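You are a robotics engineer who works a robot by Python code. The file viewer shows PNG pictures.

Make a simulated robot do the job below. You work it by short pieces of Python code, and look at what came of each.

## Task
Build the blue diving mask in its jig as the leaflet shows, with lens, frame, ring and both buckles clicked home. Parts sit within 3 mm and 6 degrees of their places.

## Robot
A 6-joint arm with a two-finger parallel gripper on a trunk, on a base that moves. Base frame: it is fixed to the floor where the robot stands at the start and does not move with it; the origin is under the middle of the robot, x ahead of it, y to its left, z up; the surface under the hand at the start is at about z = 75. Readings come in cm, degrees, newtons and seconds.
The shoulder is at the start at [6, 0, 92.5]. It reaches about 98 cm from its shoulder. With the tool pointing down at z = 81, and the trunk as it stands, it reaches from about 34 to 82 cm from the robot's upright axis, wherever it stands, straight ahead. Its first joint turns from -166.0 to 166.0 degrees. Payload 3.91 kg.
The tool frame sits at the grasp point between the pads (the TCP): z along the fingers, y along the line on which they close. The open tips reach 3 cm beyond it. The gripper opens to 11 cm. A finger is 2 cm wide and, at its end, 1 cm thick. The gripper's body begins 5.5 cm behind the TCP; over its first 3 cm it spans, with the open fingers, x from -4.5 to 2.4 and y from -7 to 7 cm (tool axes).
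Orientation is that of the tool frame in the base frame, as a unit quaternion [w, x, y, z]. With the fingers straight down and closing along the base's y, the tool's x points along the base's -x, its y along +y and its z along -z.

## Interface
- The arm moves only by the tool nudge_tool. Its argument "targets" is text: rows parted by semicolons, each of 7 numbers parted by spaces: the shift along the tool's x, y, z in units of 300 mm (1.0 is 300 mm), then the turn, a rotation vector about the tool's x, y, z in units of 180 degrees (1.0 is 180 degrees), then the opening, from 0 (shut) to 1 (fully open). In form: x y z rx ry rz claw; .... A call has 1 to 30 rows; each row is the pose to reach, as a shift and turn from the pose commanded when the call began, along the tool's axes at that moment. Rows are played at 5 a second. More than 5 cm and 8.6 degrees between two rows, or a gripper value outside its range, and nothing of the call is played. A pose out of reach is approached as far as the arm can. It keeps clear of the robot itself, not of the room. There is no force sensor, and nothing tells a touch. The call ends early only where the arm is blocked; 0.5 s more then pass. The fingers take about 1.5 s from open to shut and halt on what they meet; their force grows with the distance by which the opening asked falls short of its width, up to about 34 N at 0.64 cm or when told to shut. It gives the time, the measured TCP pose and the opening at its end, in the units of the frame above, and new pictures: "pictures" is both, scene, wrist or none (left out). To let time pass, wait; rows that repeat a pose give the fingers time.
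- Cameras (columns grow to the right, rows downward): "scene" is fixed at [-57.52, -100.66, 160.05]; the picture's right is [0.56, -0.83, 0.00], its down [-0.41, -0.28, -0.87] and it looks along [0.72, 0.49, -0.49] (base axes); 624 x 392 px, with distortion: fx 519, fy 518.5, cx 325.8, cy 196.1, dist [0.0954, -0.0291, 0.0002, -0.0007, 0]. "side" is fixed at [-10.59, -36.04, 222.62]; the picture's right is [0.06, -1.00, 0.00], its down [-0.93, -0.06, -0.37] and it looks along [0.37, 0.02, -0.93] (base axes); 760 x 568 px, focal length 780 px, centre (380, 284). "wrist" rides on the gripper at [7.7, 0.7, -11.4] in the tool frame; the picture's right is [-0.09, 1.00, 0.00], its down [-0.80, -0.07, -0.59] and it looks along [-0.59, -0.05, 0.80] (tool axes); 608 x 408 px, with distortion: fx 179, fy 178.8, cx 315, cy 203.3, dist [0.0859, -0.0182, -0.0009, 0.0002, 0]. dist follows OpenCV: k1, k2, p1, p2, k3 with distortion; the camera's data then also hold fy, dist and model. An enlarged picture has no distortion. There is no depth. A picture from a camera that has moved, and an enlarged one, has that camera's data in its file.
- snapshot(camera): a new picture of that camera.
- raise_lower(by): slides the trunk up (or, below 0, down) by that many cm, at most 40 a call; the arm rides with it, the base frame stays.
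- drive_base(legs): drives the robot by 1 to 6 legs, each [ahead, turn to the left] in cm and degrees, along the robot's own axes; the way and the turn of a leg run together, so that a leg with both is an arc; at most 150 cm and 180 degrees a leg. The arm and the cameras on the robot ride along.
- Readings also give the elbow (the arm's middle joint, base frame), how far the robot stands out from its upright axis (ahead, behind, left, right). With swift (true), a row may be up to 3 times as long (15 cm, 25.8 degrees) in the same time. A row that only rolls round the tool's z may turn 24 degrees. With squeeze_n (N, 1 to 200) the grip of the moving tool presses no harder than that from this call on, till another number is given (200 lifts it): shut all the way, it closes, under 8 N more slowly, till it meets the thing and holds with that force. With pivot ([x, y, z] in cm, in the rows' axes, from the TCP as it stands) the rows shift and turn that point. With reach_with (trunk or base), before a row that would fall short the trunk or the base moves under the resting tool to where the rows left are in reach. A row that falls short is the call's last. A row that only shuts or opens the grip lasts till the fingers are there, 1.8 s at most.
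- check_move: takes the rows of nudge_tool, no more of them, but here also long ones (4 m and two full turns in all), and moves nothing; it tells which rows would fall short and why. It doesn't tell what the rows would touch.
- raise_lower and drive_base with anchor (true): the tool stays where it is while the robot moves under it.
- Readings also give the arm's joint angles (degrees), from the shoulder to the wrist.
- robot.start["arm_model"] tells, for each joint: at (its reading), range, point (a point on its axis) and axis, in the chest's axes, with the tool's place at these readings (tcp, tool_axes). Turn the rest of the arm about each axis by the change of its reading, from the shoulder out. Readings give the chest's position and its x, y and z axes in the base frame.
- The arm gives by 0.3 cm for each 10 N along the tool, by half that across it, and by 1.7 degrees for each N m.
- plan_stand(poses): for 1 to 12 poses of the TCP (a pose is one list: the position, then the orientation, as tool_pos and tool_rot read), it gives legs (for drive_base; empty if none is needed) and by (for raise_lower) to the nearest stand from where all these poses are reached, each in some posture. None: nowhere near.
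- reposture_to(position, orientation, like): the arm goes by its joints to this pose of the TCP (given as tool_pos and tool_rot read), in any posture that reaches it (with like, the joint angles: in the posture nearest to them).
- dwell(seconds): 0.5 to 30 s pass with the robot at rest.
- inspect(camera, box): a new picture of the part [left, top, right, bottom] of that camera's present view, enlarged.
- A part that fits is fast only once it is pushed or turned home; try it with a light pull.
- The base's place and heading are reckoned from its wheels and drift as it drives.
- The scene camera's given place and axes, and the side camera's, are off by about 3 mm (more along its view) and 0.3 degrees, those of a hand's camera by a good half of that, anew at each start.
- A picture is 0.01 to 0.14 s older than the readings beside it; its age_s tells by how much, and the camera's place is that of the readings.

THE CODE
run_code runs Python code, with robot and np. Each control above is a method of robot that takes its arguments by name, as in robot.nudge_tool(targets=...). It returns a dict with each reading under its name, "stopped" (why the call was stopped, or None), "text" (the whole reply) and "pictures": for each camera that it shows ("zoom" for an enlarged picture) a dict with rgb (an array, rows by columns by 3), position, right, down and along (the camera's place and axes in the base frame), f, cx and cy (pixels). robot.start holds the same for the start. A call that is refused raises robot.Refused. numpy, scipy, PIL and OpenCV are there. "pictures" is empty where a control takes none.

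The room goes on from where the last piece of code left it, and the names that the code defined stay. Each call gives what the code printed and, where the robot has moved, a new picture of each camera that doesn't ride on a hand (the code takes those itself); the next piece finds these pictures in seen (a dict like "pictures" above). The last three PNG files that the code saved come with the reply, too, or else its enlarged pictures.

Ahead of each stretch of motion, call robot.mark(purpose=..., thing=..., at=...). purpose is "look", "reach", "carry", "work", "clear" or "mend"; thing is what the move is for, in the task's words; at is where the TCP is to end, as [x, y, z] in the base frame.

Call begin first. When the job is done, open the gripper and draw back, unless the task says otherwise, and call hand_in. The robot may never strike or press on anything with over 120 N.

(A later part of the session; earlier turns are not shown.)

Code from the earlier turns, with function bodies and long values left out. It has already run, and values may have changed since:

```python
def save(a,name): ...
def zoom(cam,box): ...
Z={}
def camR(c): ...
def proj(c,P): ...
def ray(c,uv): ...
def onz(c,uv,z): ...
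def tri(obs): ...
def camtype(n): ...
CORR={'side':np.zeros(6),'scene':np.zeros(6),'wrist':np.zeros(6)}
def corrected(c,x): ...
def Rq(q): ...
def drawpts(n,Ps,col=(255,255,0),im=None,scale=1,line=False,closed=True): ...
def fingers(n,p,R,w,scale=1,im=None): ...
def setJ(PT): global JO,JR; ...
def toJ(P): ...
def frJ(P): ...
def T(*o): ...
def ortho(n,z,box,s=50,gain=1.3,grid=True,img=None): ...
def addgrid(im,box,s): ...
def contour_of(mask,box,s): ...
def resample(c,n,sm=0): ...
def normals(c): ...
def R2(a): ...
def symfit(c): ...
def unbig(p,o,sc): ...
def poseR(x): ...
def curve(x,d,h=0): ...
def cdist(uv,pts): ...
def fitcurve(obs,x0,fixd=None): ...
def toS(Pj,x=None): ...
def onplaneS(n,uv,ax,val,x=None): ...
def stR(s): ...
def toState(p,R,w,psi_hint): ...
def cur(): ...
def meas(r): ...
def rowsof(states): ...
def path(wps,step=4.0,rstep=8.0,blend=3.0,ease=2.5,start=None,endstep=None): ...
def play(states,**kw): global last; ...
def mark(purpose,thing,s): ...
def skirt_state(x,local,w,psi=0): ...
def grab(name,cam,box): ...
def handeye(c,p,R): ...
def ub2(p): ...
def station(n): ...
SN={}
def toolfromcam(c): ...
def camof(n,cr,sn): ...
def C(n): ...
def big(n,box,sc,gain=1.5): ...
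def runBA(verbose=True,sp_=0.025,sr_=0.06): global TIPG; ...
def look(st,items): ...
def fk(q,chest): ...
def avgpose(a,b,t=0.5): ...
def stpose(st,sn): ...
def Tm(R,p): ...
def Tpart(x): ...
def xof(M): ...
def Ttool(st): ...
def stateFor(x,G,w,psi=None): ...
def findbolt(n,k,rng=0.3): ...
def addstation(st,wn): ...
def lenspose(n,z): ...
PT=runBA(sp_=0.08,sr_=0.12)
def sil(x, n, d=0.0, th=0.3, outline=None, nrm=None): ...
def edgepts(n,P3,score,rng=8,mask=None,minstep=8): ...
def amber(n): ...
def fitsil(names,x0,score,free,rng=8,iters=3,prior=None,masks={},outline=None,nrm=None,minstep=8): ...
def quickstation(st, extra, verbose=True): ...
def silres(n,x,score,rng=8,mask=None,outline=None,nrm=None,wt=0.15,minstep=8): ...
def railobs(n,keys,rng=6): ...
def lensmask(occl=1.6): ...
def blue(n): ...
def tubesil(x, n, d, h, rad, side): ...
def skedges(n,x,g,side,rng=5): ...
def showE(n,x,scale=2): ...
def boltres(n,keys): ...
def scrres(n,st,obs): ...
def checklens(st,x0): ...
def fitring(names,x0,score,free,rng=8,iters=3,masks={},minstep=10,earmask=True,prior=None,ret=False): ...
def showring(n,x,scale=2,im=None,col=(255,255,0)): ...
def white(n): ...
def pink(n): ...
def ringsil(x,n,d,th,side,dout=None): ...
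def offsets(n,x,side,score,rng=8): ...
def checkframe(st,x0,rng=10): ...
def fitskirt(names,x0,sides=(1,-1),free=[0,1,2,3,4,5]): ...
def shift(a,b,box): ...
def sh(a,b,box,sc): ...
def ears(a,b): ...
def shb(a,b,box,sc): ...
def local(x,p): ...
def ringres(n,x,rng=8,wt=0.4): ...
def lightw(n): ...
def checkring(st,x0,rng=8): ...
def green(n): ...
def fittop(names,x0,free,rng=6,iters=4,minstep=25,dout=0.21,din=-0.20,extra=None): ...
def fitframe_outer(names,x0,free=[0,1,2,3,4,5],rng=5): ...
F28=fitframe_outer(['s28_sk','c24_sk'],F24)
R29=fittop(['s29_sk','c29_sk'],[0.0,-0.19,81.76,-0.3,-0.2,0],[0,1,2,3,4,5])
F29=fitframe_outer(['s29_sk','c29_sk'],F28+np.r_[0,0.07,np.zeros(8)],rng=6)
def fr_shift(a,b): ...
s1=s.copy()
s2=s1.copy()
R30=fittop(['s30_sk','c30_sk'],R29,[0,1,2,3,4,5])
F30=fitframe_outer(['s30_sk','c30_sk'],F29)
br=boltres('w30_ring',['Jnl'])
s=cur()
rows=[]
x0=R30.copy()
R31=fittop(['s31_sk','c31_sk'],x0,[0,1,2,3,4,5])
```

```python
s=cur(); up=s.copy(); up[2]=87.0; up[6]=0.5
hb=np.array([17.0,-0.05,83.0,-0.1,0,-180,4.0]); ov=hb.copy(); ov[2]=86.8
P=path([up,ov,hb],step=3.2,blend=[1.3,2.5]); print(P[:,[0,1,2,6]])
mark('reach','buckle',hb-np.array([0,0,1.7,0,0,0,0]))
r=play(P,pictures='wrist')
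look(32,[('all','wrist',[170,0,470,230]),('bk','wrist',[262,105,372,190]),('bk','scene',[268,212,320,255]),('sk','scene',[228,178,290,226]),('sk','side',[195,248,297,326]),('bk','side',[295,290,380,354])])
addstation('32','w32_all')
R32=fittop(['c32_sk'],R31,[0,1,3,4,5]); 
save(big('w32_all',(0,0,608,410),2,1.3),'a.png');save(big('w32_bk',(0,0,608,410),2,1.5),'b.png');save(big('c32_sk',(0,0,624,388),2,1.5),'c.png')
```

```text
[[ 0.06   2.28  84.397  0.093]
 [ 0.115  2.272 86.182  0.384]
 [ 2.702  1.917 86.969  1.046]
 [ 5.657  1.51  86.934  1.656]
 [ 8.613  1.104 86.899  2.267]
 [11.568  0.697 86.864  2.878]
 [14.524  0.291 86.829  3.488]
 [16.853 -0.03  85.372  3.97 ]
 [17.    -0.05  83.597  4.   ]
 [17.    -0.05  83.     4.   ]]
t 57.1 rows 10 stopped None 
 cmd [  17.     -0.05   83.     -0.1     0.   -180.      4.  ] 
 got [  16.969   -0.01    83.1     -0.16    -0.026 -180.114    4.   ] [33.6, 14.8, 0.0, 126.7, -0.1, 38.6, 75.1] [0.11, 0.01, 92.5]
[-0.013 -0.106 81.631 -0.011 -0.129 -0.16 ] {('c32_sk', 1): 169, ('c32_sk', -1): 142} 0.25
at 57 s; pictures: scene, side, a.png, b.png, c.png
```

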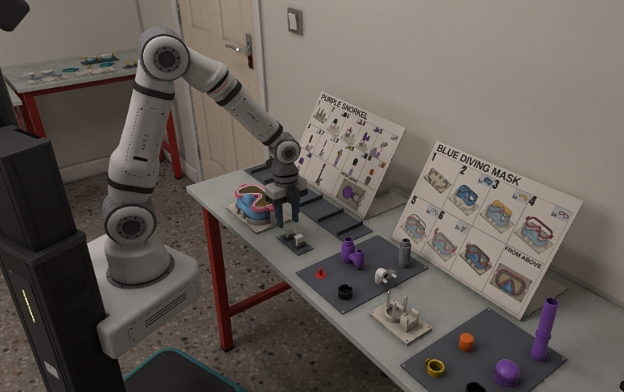

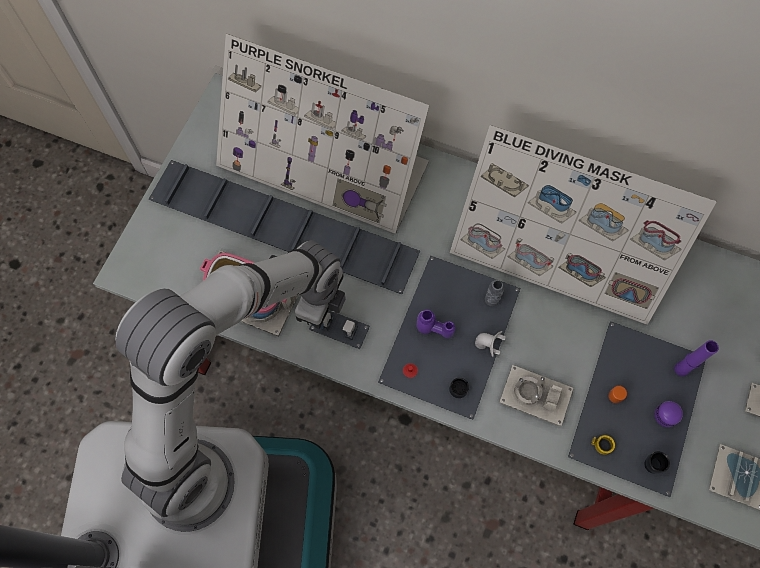

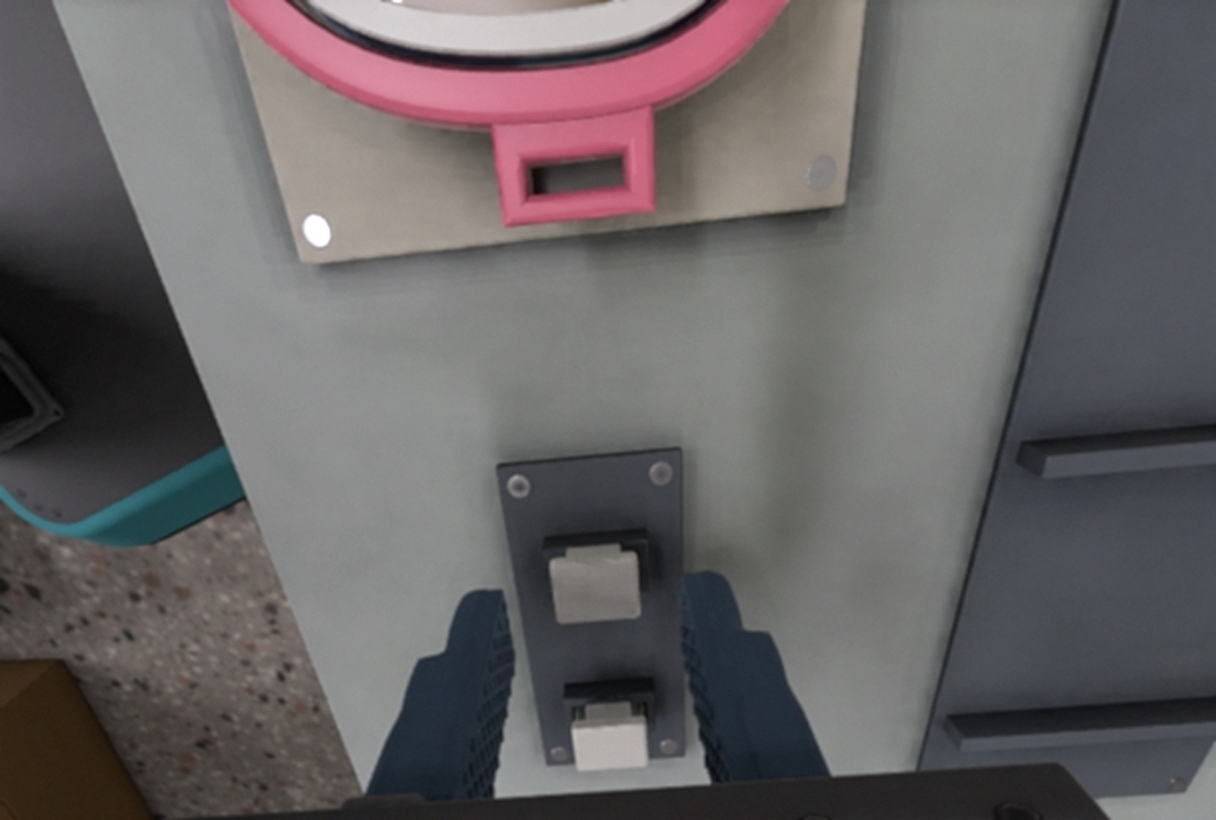

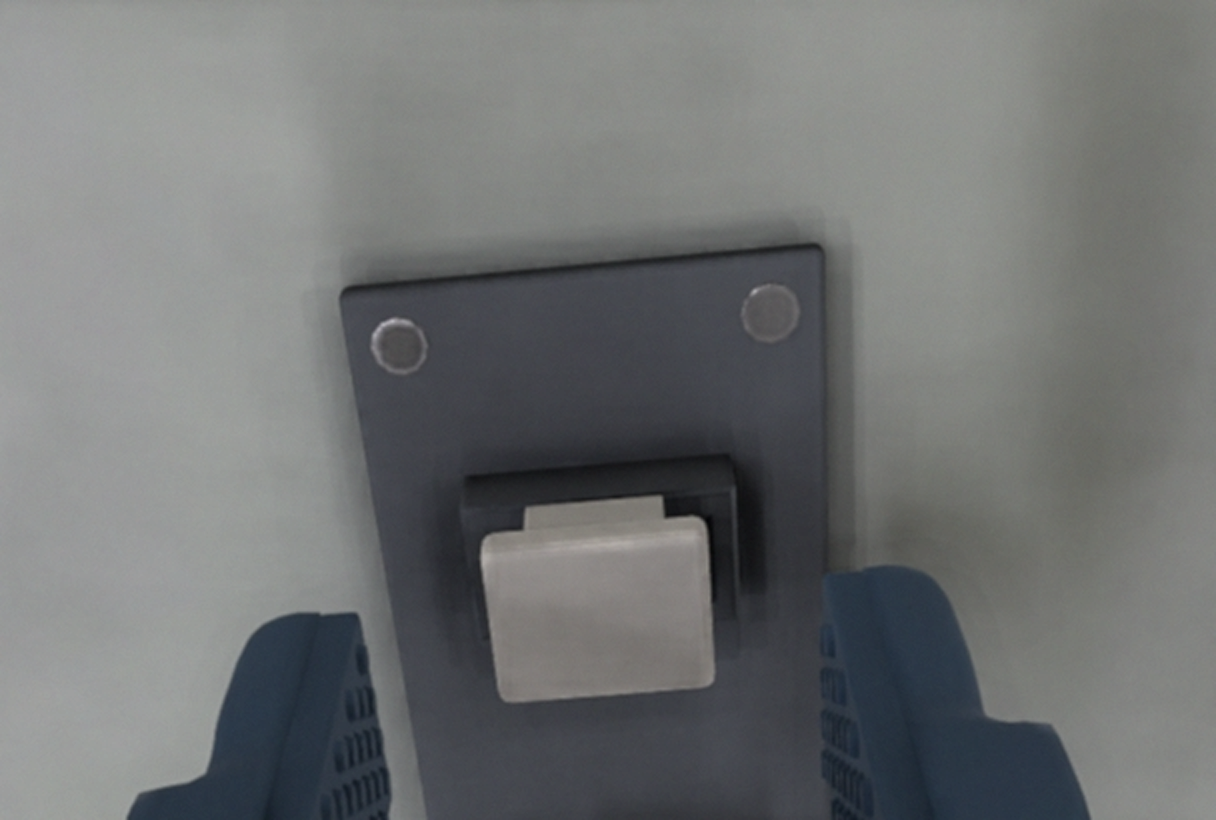

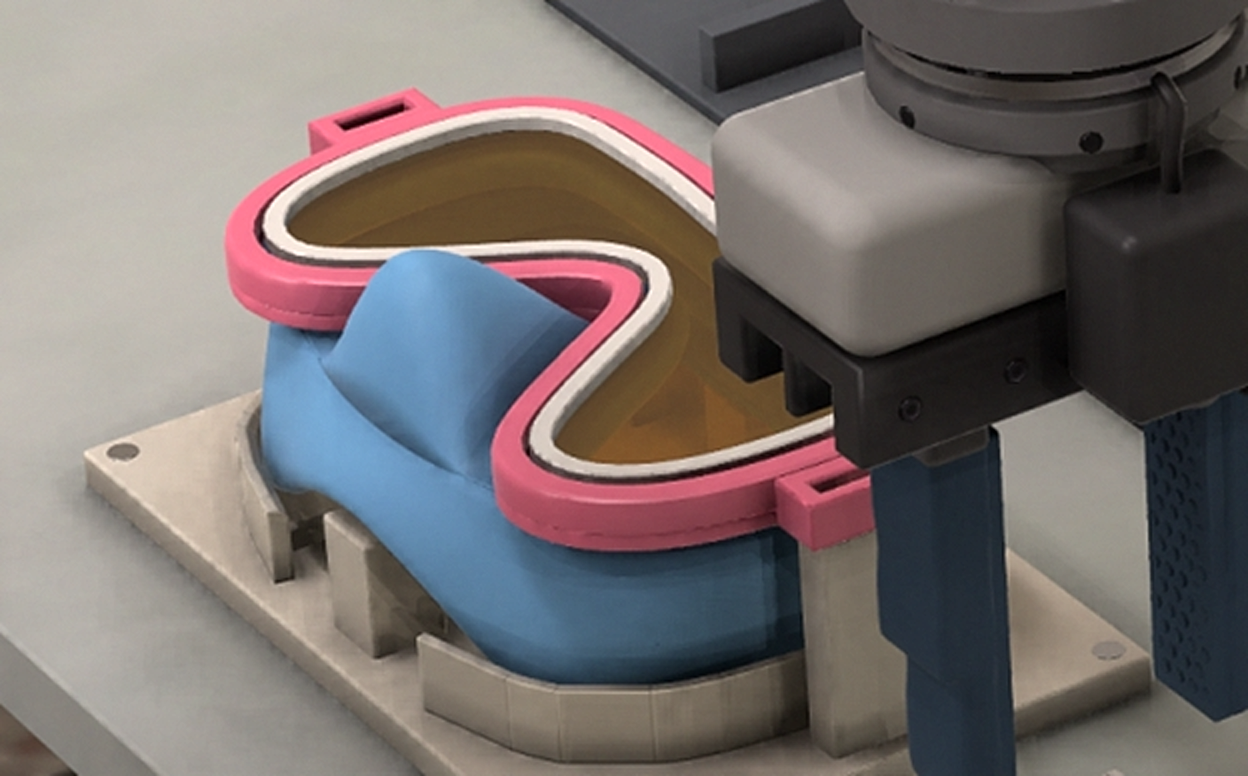

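```python
b1=boltres('w32_all',['Jfr','Jnr','Bfr','Bnr']); b2=boltres('w32_bk',['Bfl','Bnl'])
quickstation('32',lambda sn:np.r_[b1(sn),b2(sn)])
look(32,[('ear','wrist',[268,12,370,80]),('bk2','wrist',[262,150,364,218])])
save(big('w0_buck',(100,130,420,320),3.8,1.6),'a.png');save(big('c_buck',(190,80,440,320),4,2.0),'b.png');save(big('w32_ear',(0,0,608,410),2,1.2),'c.png')
```

```text
[('Jfr', np.float64(1.6), array([ 0.3,  0.2, -0. ])), ('Jnr', np.float64(4.2), array([-0.02, -0.04, -0.  ])), ('Bfr', np.float64(1.5), array([-0.03, -0.08, -0.  ])), ('Bnr', np.float64(1.6), array([ 0.24,  0.21, -0.  ]))]
[('Bfl', np.float64(2.3), array([-0.01, -0.05, -0.  ])), ('Bnl', np.float64(2.9), array([-0.  , -0.05, -0.  ]))]
32 true [  16.899   -0.021   83.088   -0.008   -0.029 -180.049] cmd [  17.     -0.05   83.     -0.1     0.   -180.  ] rms 4.83
at 57 s; pictures: a.png, b.png, c.png
```

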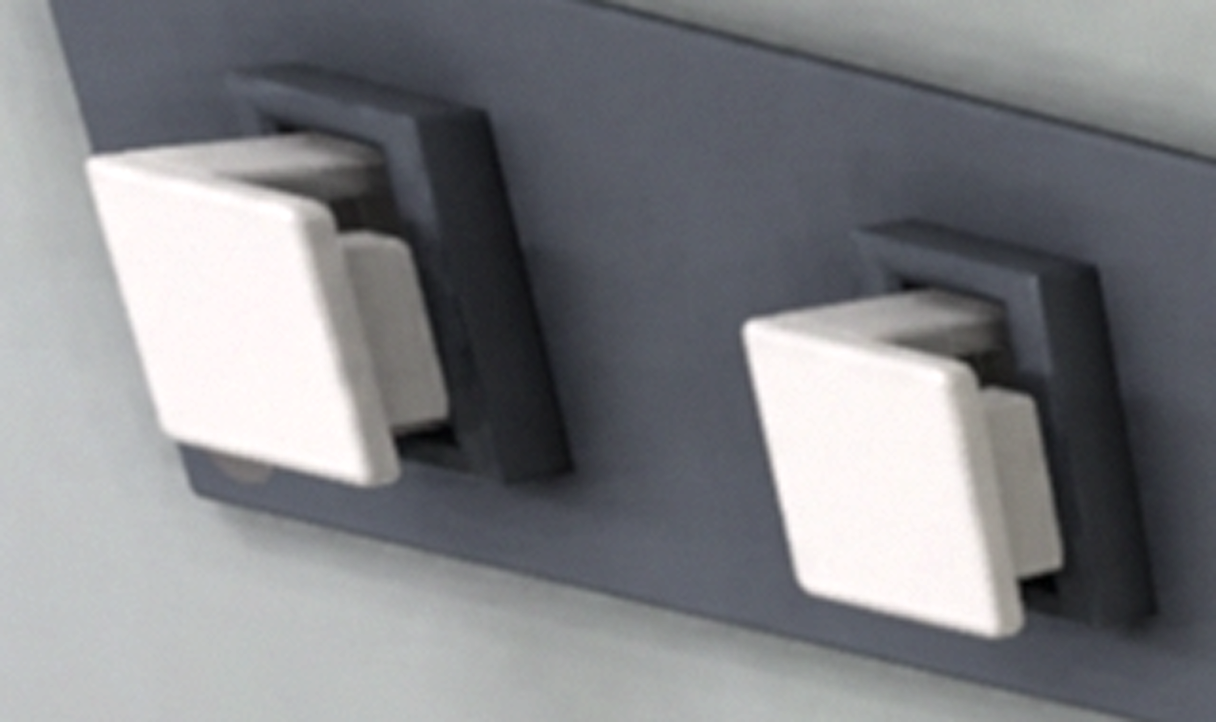

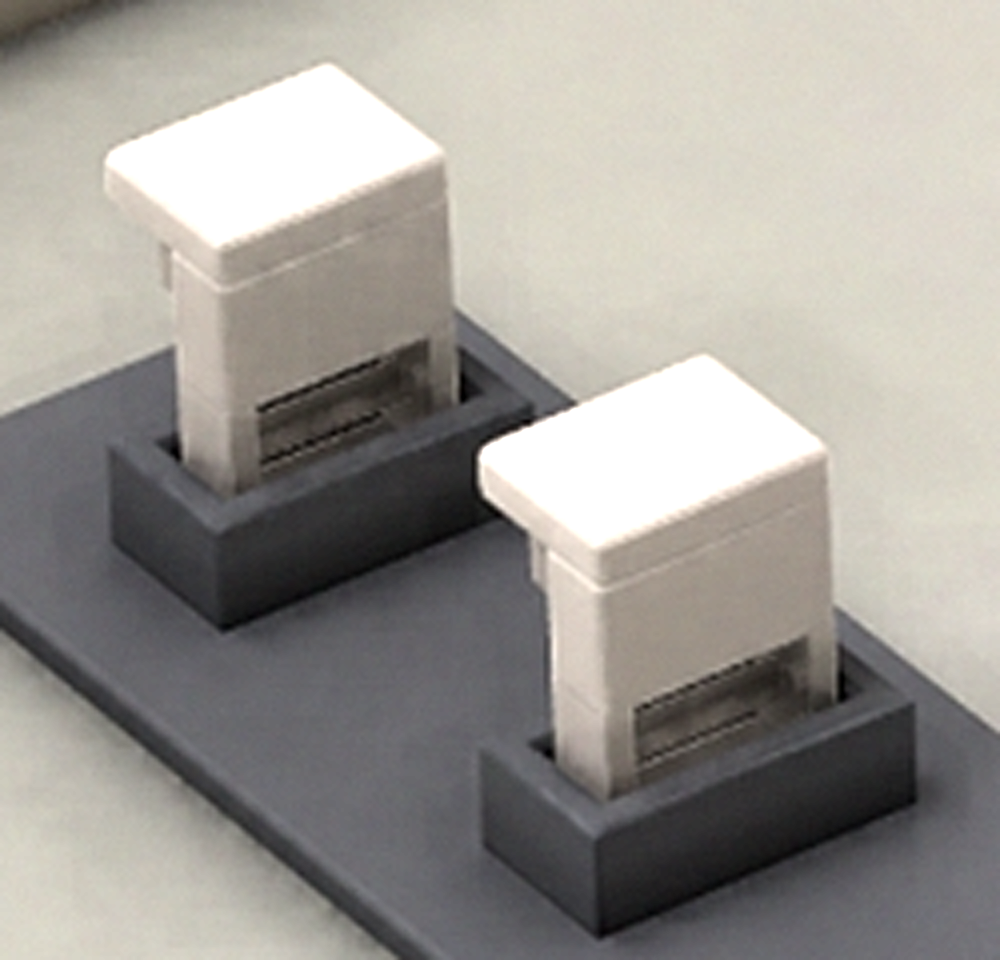

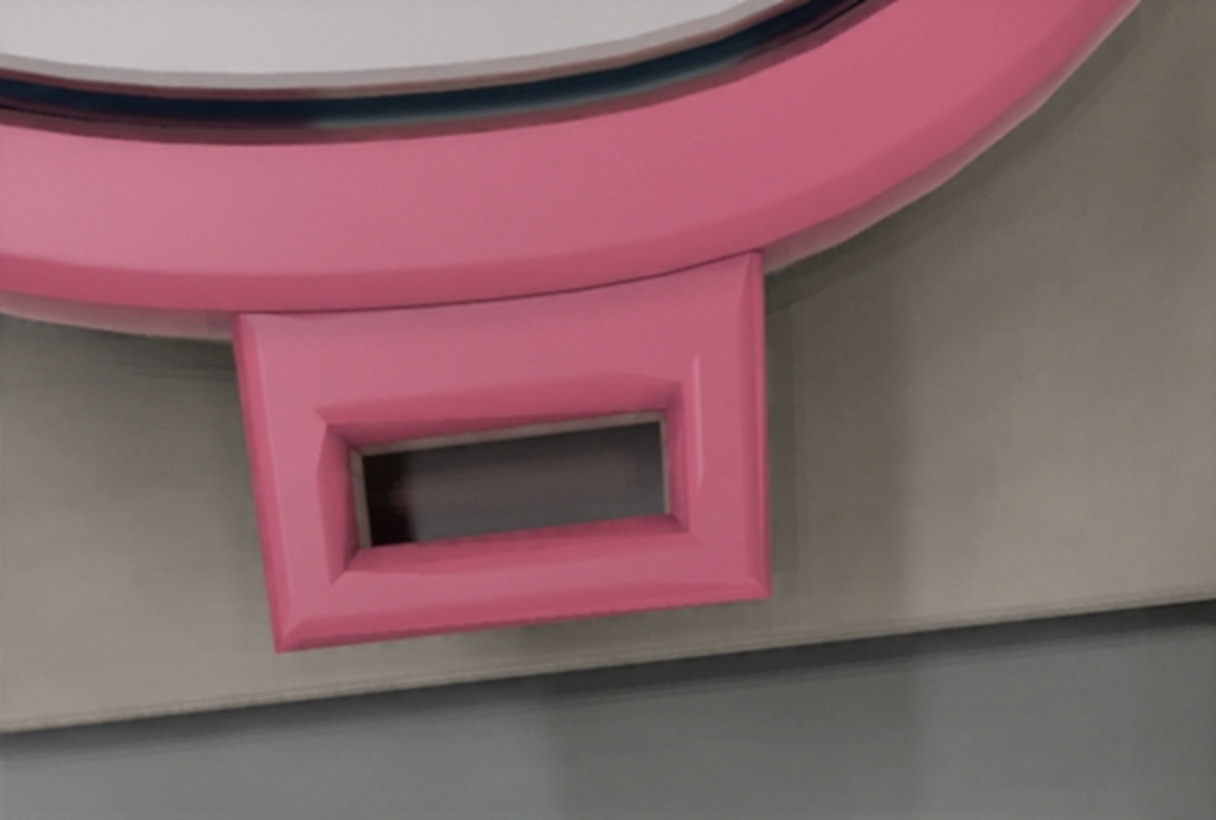

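```python
def ptres(obs):
    return lambda sn: np.concatenate([(proj(camof(n,CORR,sn),PT[k])[0]-np.array(uv))/0.5 for n,k,uv in obs])
quickstation('32',ptres([('w32_all','Jnr',ub2((316,231))),('w32_all','Jfr',ub2((820,173))),('w32_all','Bnr',ub2((558,754))),('w32_all','Bfr',ub2((668,746))),('w32_bk','Bnl',ub2((399.5,346))),('w32_bk','Bfl',ub2((770.5,312.5)))]))
w0=lambda p:('w0_buck',unbig(p,(100,130),3.8)); cb=lambda p:('c_buck',unbig(p,(190,80),4)); w2=lambda p:('w32_bk',ub2(p))
print('tongue bot near',T(w2((526,507)),w0((1035,395)),cb((163,286))),T(w2((526,507)),cb((163,286))))
print('tongue bot far',T(w2((662,496)),w0((1062,567))))
print('cap top outer near',T(w2((501,702)),w0((742,322)),cb((220,250)),('s_buck',(277,263))))
print('cap top outer far',T(w2((715,688)),w0((800,588)),cb((444,153)),('s_buck',(318,179))))
print('cap top inner near',T(w2((483,552)),w0((950,375)),cb((105,160)),('s_buck',(209,238))))
print('cap top inner far',T(w2((706,535)),w0((998,637)),cb((326,62)),('s_buck',(248,155))))
def onax(n,uv,ax,val):
    c=C(n); p=toJ(c['position']); d=ray(c,uv)@JR; return p+d*((val-p[ax])/d[:,ax])[:,None]
for nm,p in [('cap bot outer',(222,292)),('cap top outer',(220,250)),('cap bot inner',(108,198)),('leg inner top',(175,257)),('leg inner low',(182,455)),('leg outer low',(232,495))]:
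    print(nm,onax(*cb(p),1,-1.09))
for nm,p in [('cap bot inner',(976,375)),('leg inner top',(885,345)),('leg inner low',(1003,310))]: print('w0',nm,onax(*w0(p),1,-1.09))
print('holder top',T(cb((218,535)),w0((855,230))))
e=lambda p:('w32_ear',ub2(p))
print('ear corners',onz(C('w32_ear'),[ub2(p) for p in [(277,652),(773,598),(233,315),(762,250)]],81.45).__class__, toJ(onz(C('w32_ear'),[ub2(p) for p in [(277,652),(773,598),(233,315),(762,250)]],81.42)))
print('slot mouth',toJ(onz(C('w32_ear'),[ub2(p) for p in [(343,573),(689,531),(328,425),(681,383)]],81.47)))
print('slot bottom',toJ(onz(C('w32_ear'),[ub2(p) for p in [(350,449),(664,411)]],80.45)))
print('ear tri',T(e((277,652)),('s31_sk',unbig((1001,586),0,1.5)),('c31_sk',ub2((812,512)))),T(e((773,598)),('s31_sk',unbig((1050,466),0,1.5)),('c31_sk',ub2((922,467)))))
```

```text
32 true [  16.901   -0.015   83.128   -0.003   -0.008 -180.154] cmd [  17.     -0.05   83.     -0.1     0.   -180.  ] rms 0.78
tongue bot near (array([16.233, -0.71 , 77.278]), array([0.02 , 0.039, 0.025])) (array([16.247, -0.7  , 77.3  ]), array([0.004, 0.004]))
tongue bot far (array([16.266,  0.701, 77.257]), array([0.005, 0.005]))
cap top outer near (array([17.749, -1.077, 78.614]), array([0.018, 0.015, 0.027, 0.051]))
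cap top outer far (array([17.769,  1.064, 78.637]), array([0.031, 0.037, 0.048, 0.05 ]))
cap top inner near (array([16.11 , -1.068, 78.579]), array([0.024, 0.016, 0.02 , 0.025]))
cap top inner far (array([16.112,  1.049, 78.635]), array([0.04 , 0.02 , 0.039, 0.027]))
cap bot outer [[17.745 -1.09  78.195]]
cap top outer [[17.745 -1.09  78.588]]
cap bot inner [[16.13  -1.09  78.228]]
leg inner top [[17.079 -1.09  78.172]]
leg inner low [[17.04  -1.09  76.279]]
leg outer low [[17.751 -1.09  76.283]]
w0 cap bot inner [[15.955 -1.09  78.441]]
w0 leg inner top [[16.835 -1.09  78.207]]
w0 leg inner low [[17.097 -1.09  76.061]]
holder top (array([18.144, -1.495, 76.28 ]), array([0.012, 0.012]))
ear corners <class 'numpy.ndarray'> [[ 9.191 -0.784 81.42 ]
 [ 9.199  1.602 81.42 ]
 [ 7.961 -0.776 81.42 ]
 [ 7.958  1.595 81.42 ]]
slot mouth [[ 8.92  -0.418 81.47 ]
 [ 8.911  1.216 81.47 ]
 [ 8.38  -0.406 81.47 ]
 [ 8.379  1.209 81.47 ]]
slot bottom [[ 8.423 -0.39  80.45 ]
 [ 8.419  1.167 80.45 ]]
ear tri (array([ 9.234, -0.798, 81.348]), array([0.043, 0.06 , 0.024])) (array([ 9.185,  1.584, 81.422]), array([0.022, 0.008, 0.015]))
at 57 s; pictures: none, as the robot has not moved
```

```python
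s=np.array([17.02,-0.04,81.27,-0.05,0,-179.9,3.2])
mark('reach','buckle',s)
r=play(path([s],step=1.0,ease=1.5),pictures='wrist')
def bkstation(st,keys=('Bfl','Bnl')):
    look(st,[('all','wrist',[170,0,470,230]),('bk','wrist',[262,115,372,200]),('bk','scene',[268,212,320,255])])
    addstation(str(st),'w%d_all'%st)
    b1=boltres('w%d_all'%st,['Jnr']); b2=boltres('w%d_bk'%st,list(keys))
    quickstation(str(st),lambda sn:np.r_[b1(sn),b2(sn)])
bkstation(33)
save(big('w33_bk',(0,0,608,410),2,1.5),'a.png');save(fingers('c33_bk',*stpose('33',SN),3.2+0.16,scale=2,im=big('c33_bk',(0,0,624,388),2,1.6)),'b.png')
```

```text
t 58.4 rows 4 stopped None 
 cmd [  17.02   -0.04   81.27   -0.05    0.   -179.9     3.2 ] 
 got [  16.909    0.012   81.23     0.026   -0.16  -180.18     3.63 ] [33.6, 17.0, 0.0, 127.4, -0.1, 35.6, 75.1] [0.09, 0.02, 92.49]
[('Jnr', np.float64(3.9), array([-0.06, -0.05, -0.  ]))]
[('Bfl', np.float64(2.2), array([-0.05, -0.06, -0.  ])), ('Bnl', np.float64(2.9), array([-0.04, -0.06, -0.  ]))]
33 true [  16.933    0.016   81.256    0.033   -0.099 -180.108] cmd [  17.02   -0.04   81.27   -0.05    0.   -179.9 ] rms 0.41
at 58 s; pictures: scene, side, a.png, b.png
```

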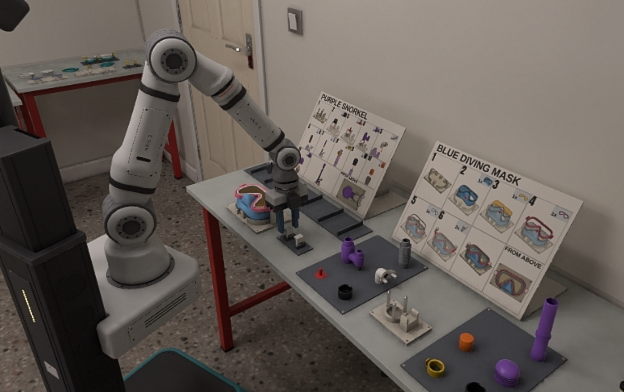

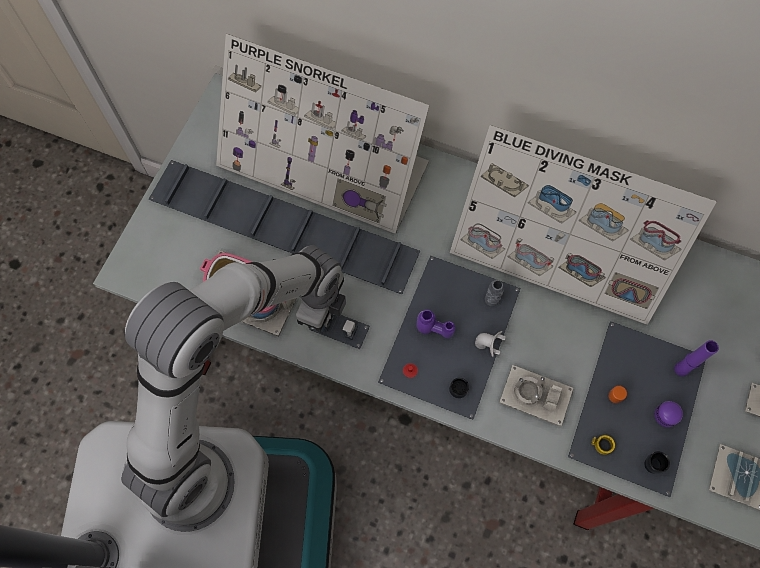

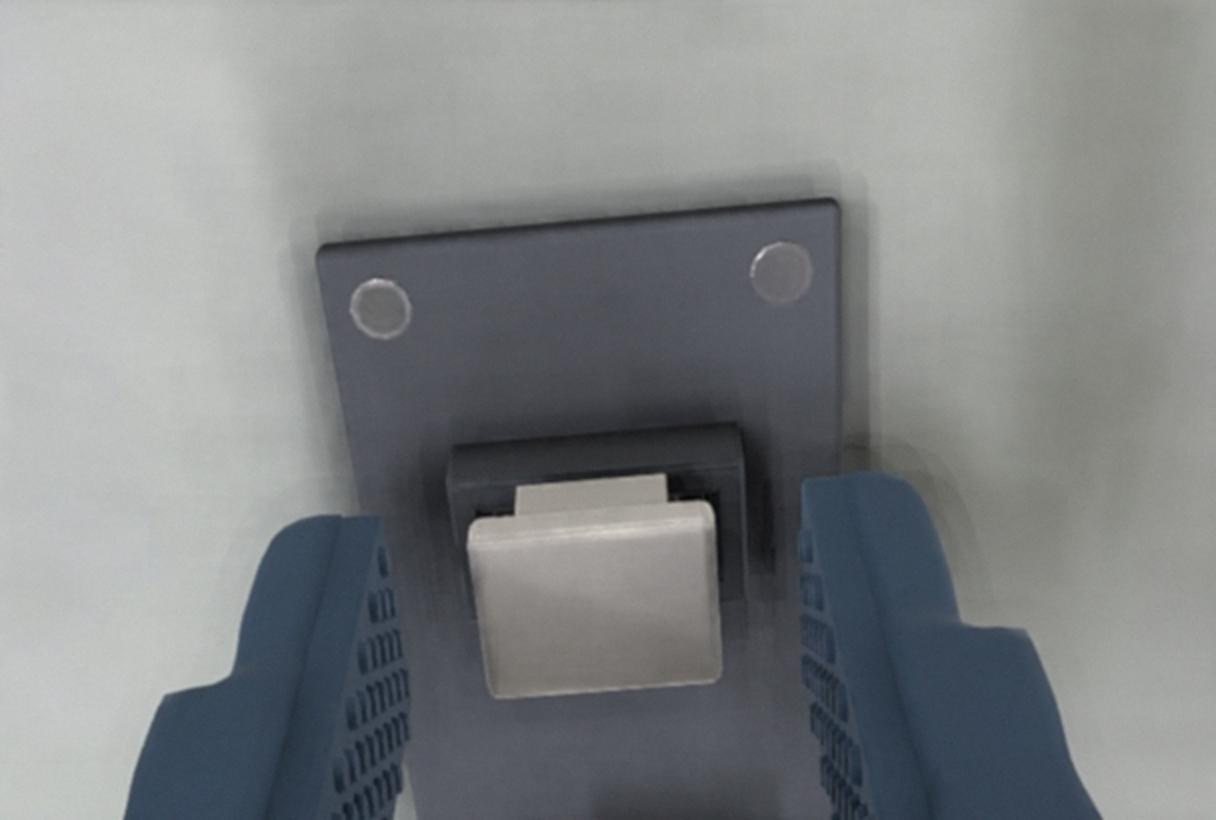

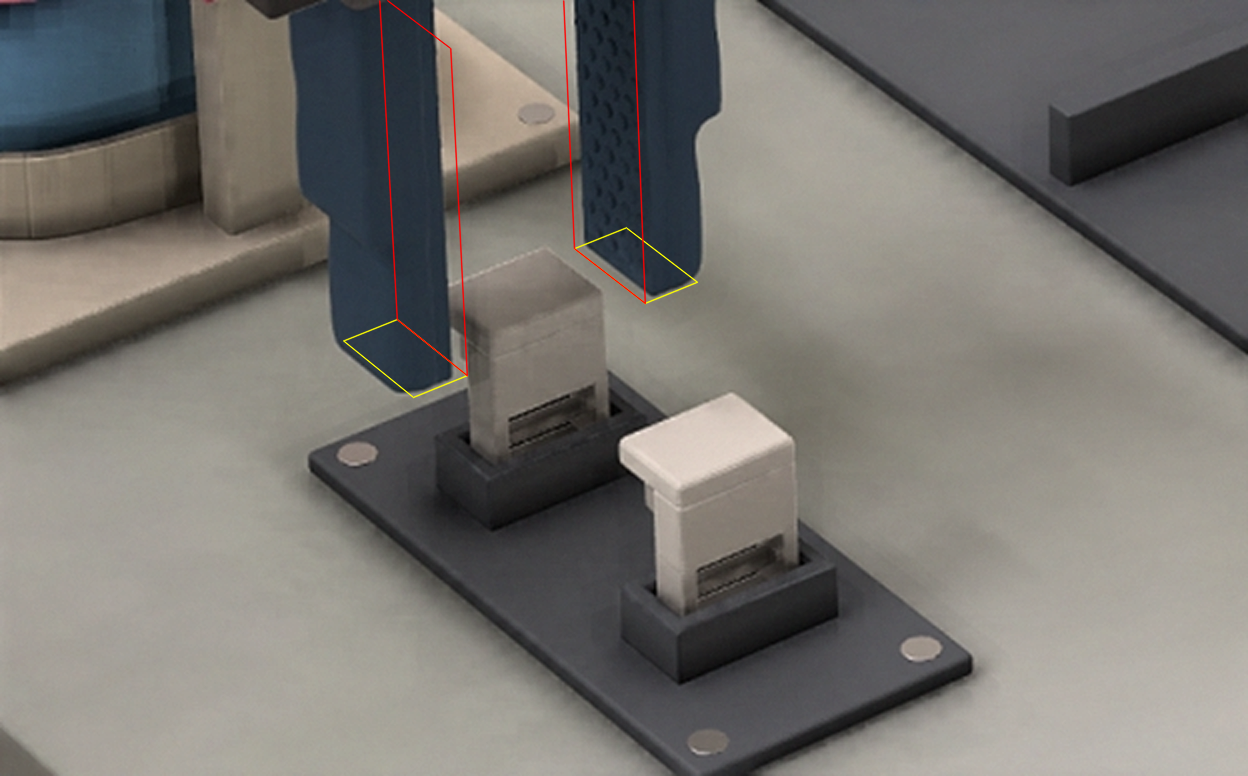

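```python
s=cur(); s[6]=0; s[2]+=0.04
r=play([s],squeeze_n=22,pictures='wrist')
bkstation(34)
save(big('w34_bk',(0,0,608,410),2,1.5),'a.png');save(fingers('c34_bk',*stpose('34',SN),r['grip_width']+0.16,scale=2,im=big('c34_bk',(0,0,624,388),2,1.6)),'b.png')
```

```text
t 59.6 rows 1 stopped None 
 cmd [  17.02   -0.04   81.31   -0.05    0.   -179.9     0.  ] 
 got [  17.077    0.016   81.26    -0.16    -0.026 -180.114    2.1  ] [33.7, 16.9, 0.0, 127.4, -0.2, 35.8, 75.0] [0.08, 0.02, 92.5]
[('Jnr', np.float64(3.9), array([-0.01,  0.  , -0.  ]))]
[('Bfl', np.float64(2.2), array([-0.05, -0.05, -0.  ])), ('Bnl', np.float64(2.6), array([-0.03, -0.02, -0.  ]))]
34 true [  17.033    0.      81.332   -0.044   -0.018 -180.099] cmd [  17.02   -0.04   81.31   -0.05    0.   -179.9 ] rms 0.56
at 60 s; pictures: scene, side, a.png, b.png
```

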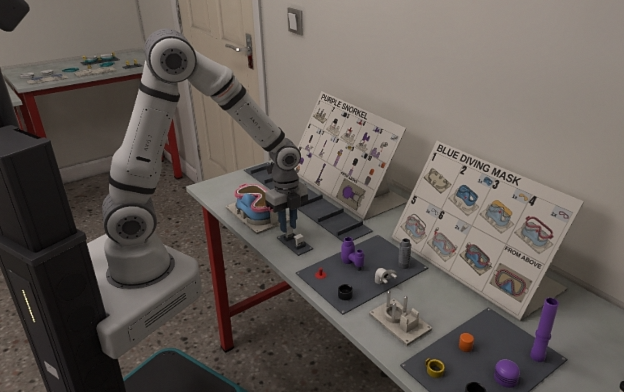

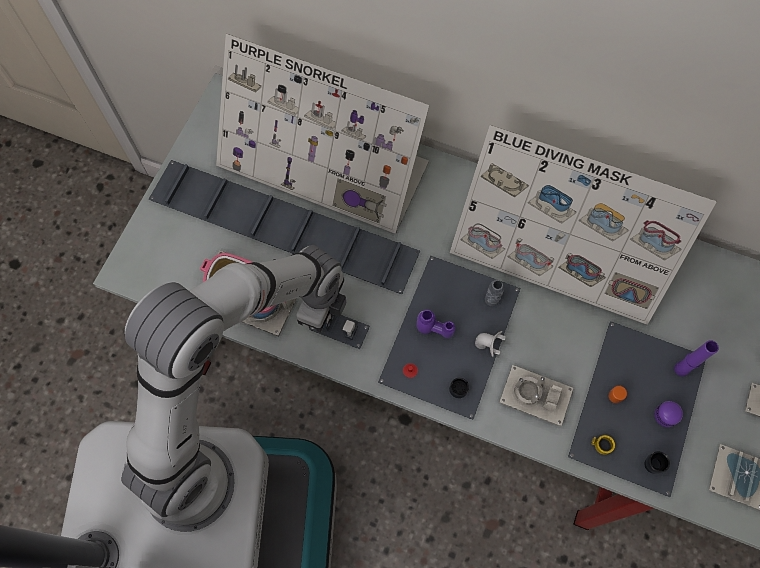

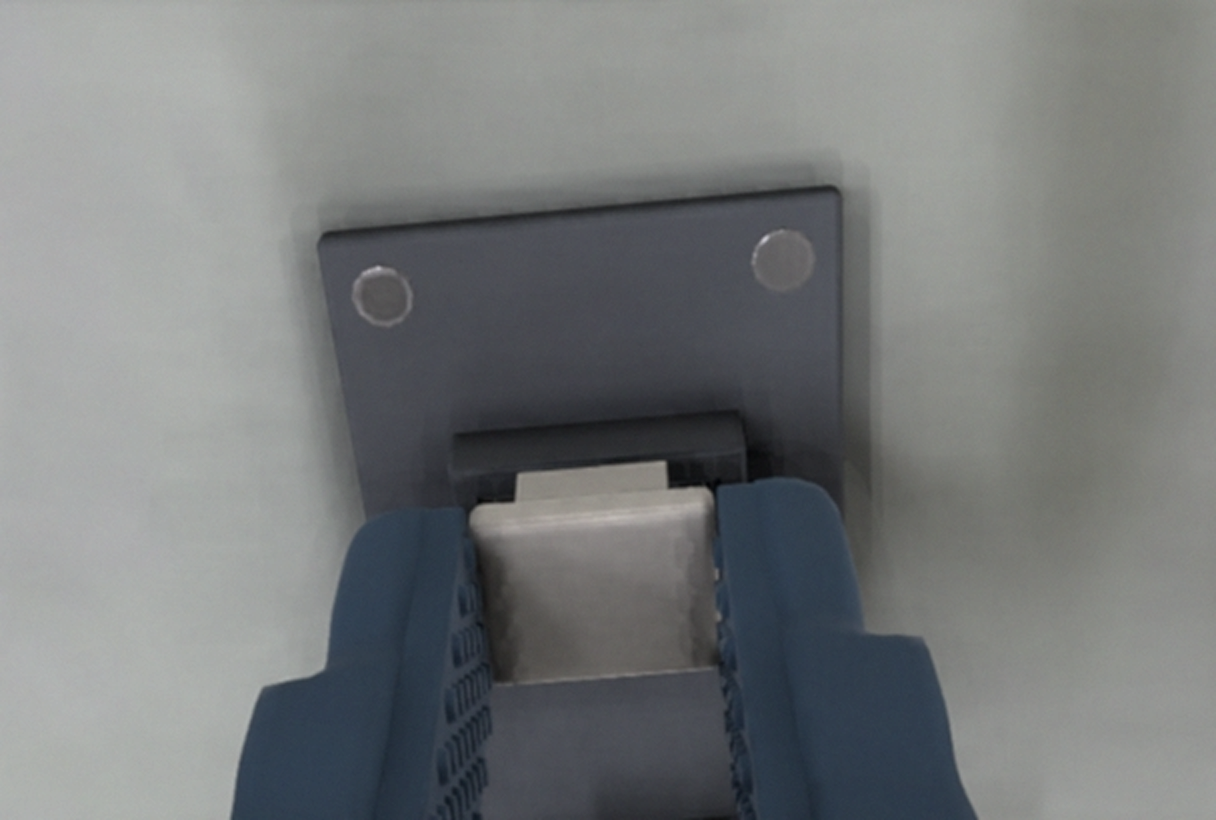

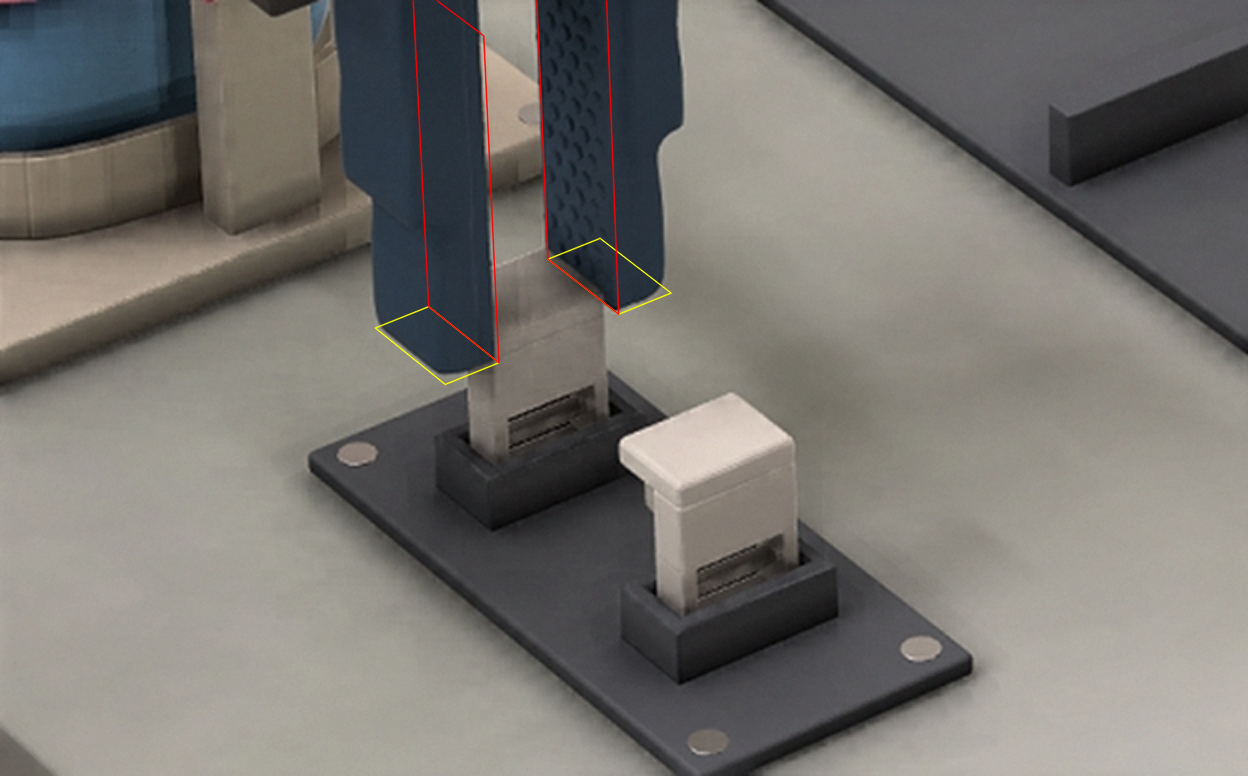

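```python
c0=cur(); up=c0.copy(); up[2]=85.2; hv=np.array([9.52,0.35,86.0,-0.05,0,-179.9,0]); mid=hv.copy(); mid[0]=12.0; mid[2]=86.3
P=path([up,mid,hv],step=2.2,blend=[2.0,1.2],ease=2.5); print(P[:,:3])
mark('carry','buckle',np.array([9.28,0.4,84.6]))
r=play(P,pictures='wrist')
def earlook(st,cbox=(258,186,298,220),sbox=(258,272,318,317)):
    look(st,[('all','wrist',[170,0,470,230]),('bk','wrist',[262,115,372,200]),('bk','scene',list(cbox)),('bk','side',list(sbox))])
    addstation(str(st),'w%d_all'%st)
    save(big('w%d_bk'%st,(0,0,608,410),2,1.4),'a.png');save(big('c%d_bk'%st,(0,0,624,388),2,1.6),'b.png');save(big('w%d_all'%st,(0,0,608,410),2,1.3),'c.png')
earlook(35)
```

```text
[[17.02  -0.04  81.701]
 [17.02  -0.04  82.873]
 [16.585 -0.006 84.739]
 [14.919  0.123 85.66 ]
 [13.016  0.271 86.076]
 [11.073  0.349 86.183]
 [ 9.908  0.35  86.047]
 [ 9.52   0.35  86.   ]]
t 61.6 rows 8 stopped None 
 cmd [   9.52    0.35   86.     -0.05    0.   -179.9     0.  ] 
 got [   9.388    0.487   85.92    -0.16    -0.026 -180.114    2.11 ] [22.6, 10.8, 0.0, 126.5, -0.2, 42.7, 86.1] [0.09, 0.02, 92.49]
at 62 s; pictures: scene, side, a.png, b.png, c.png
```

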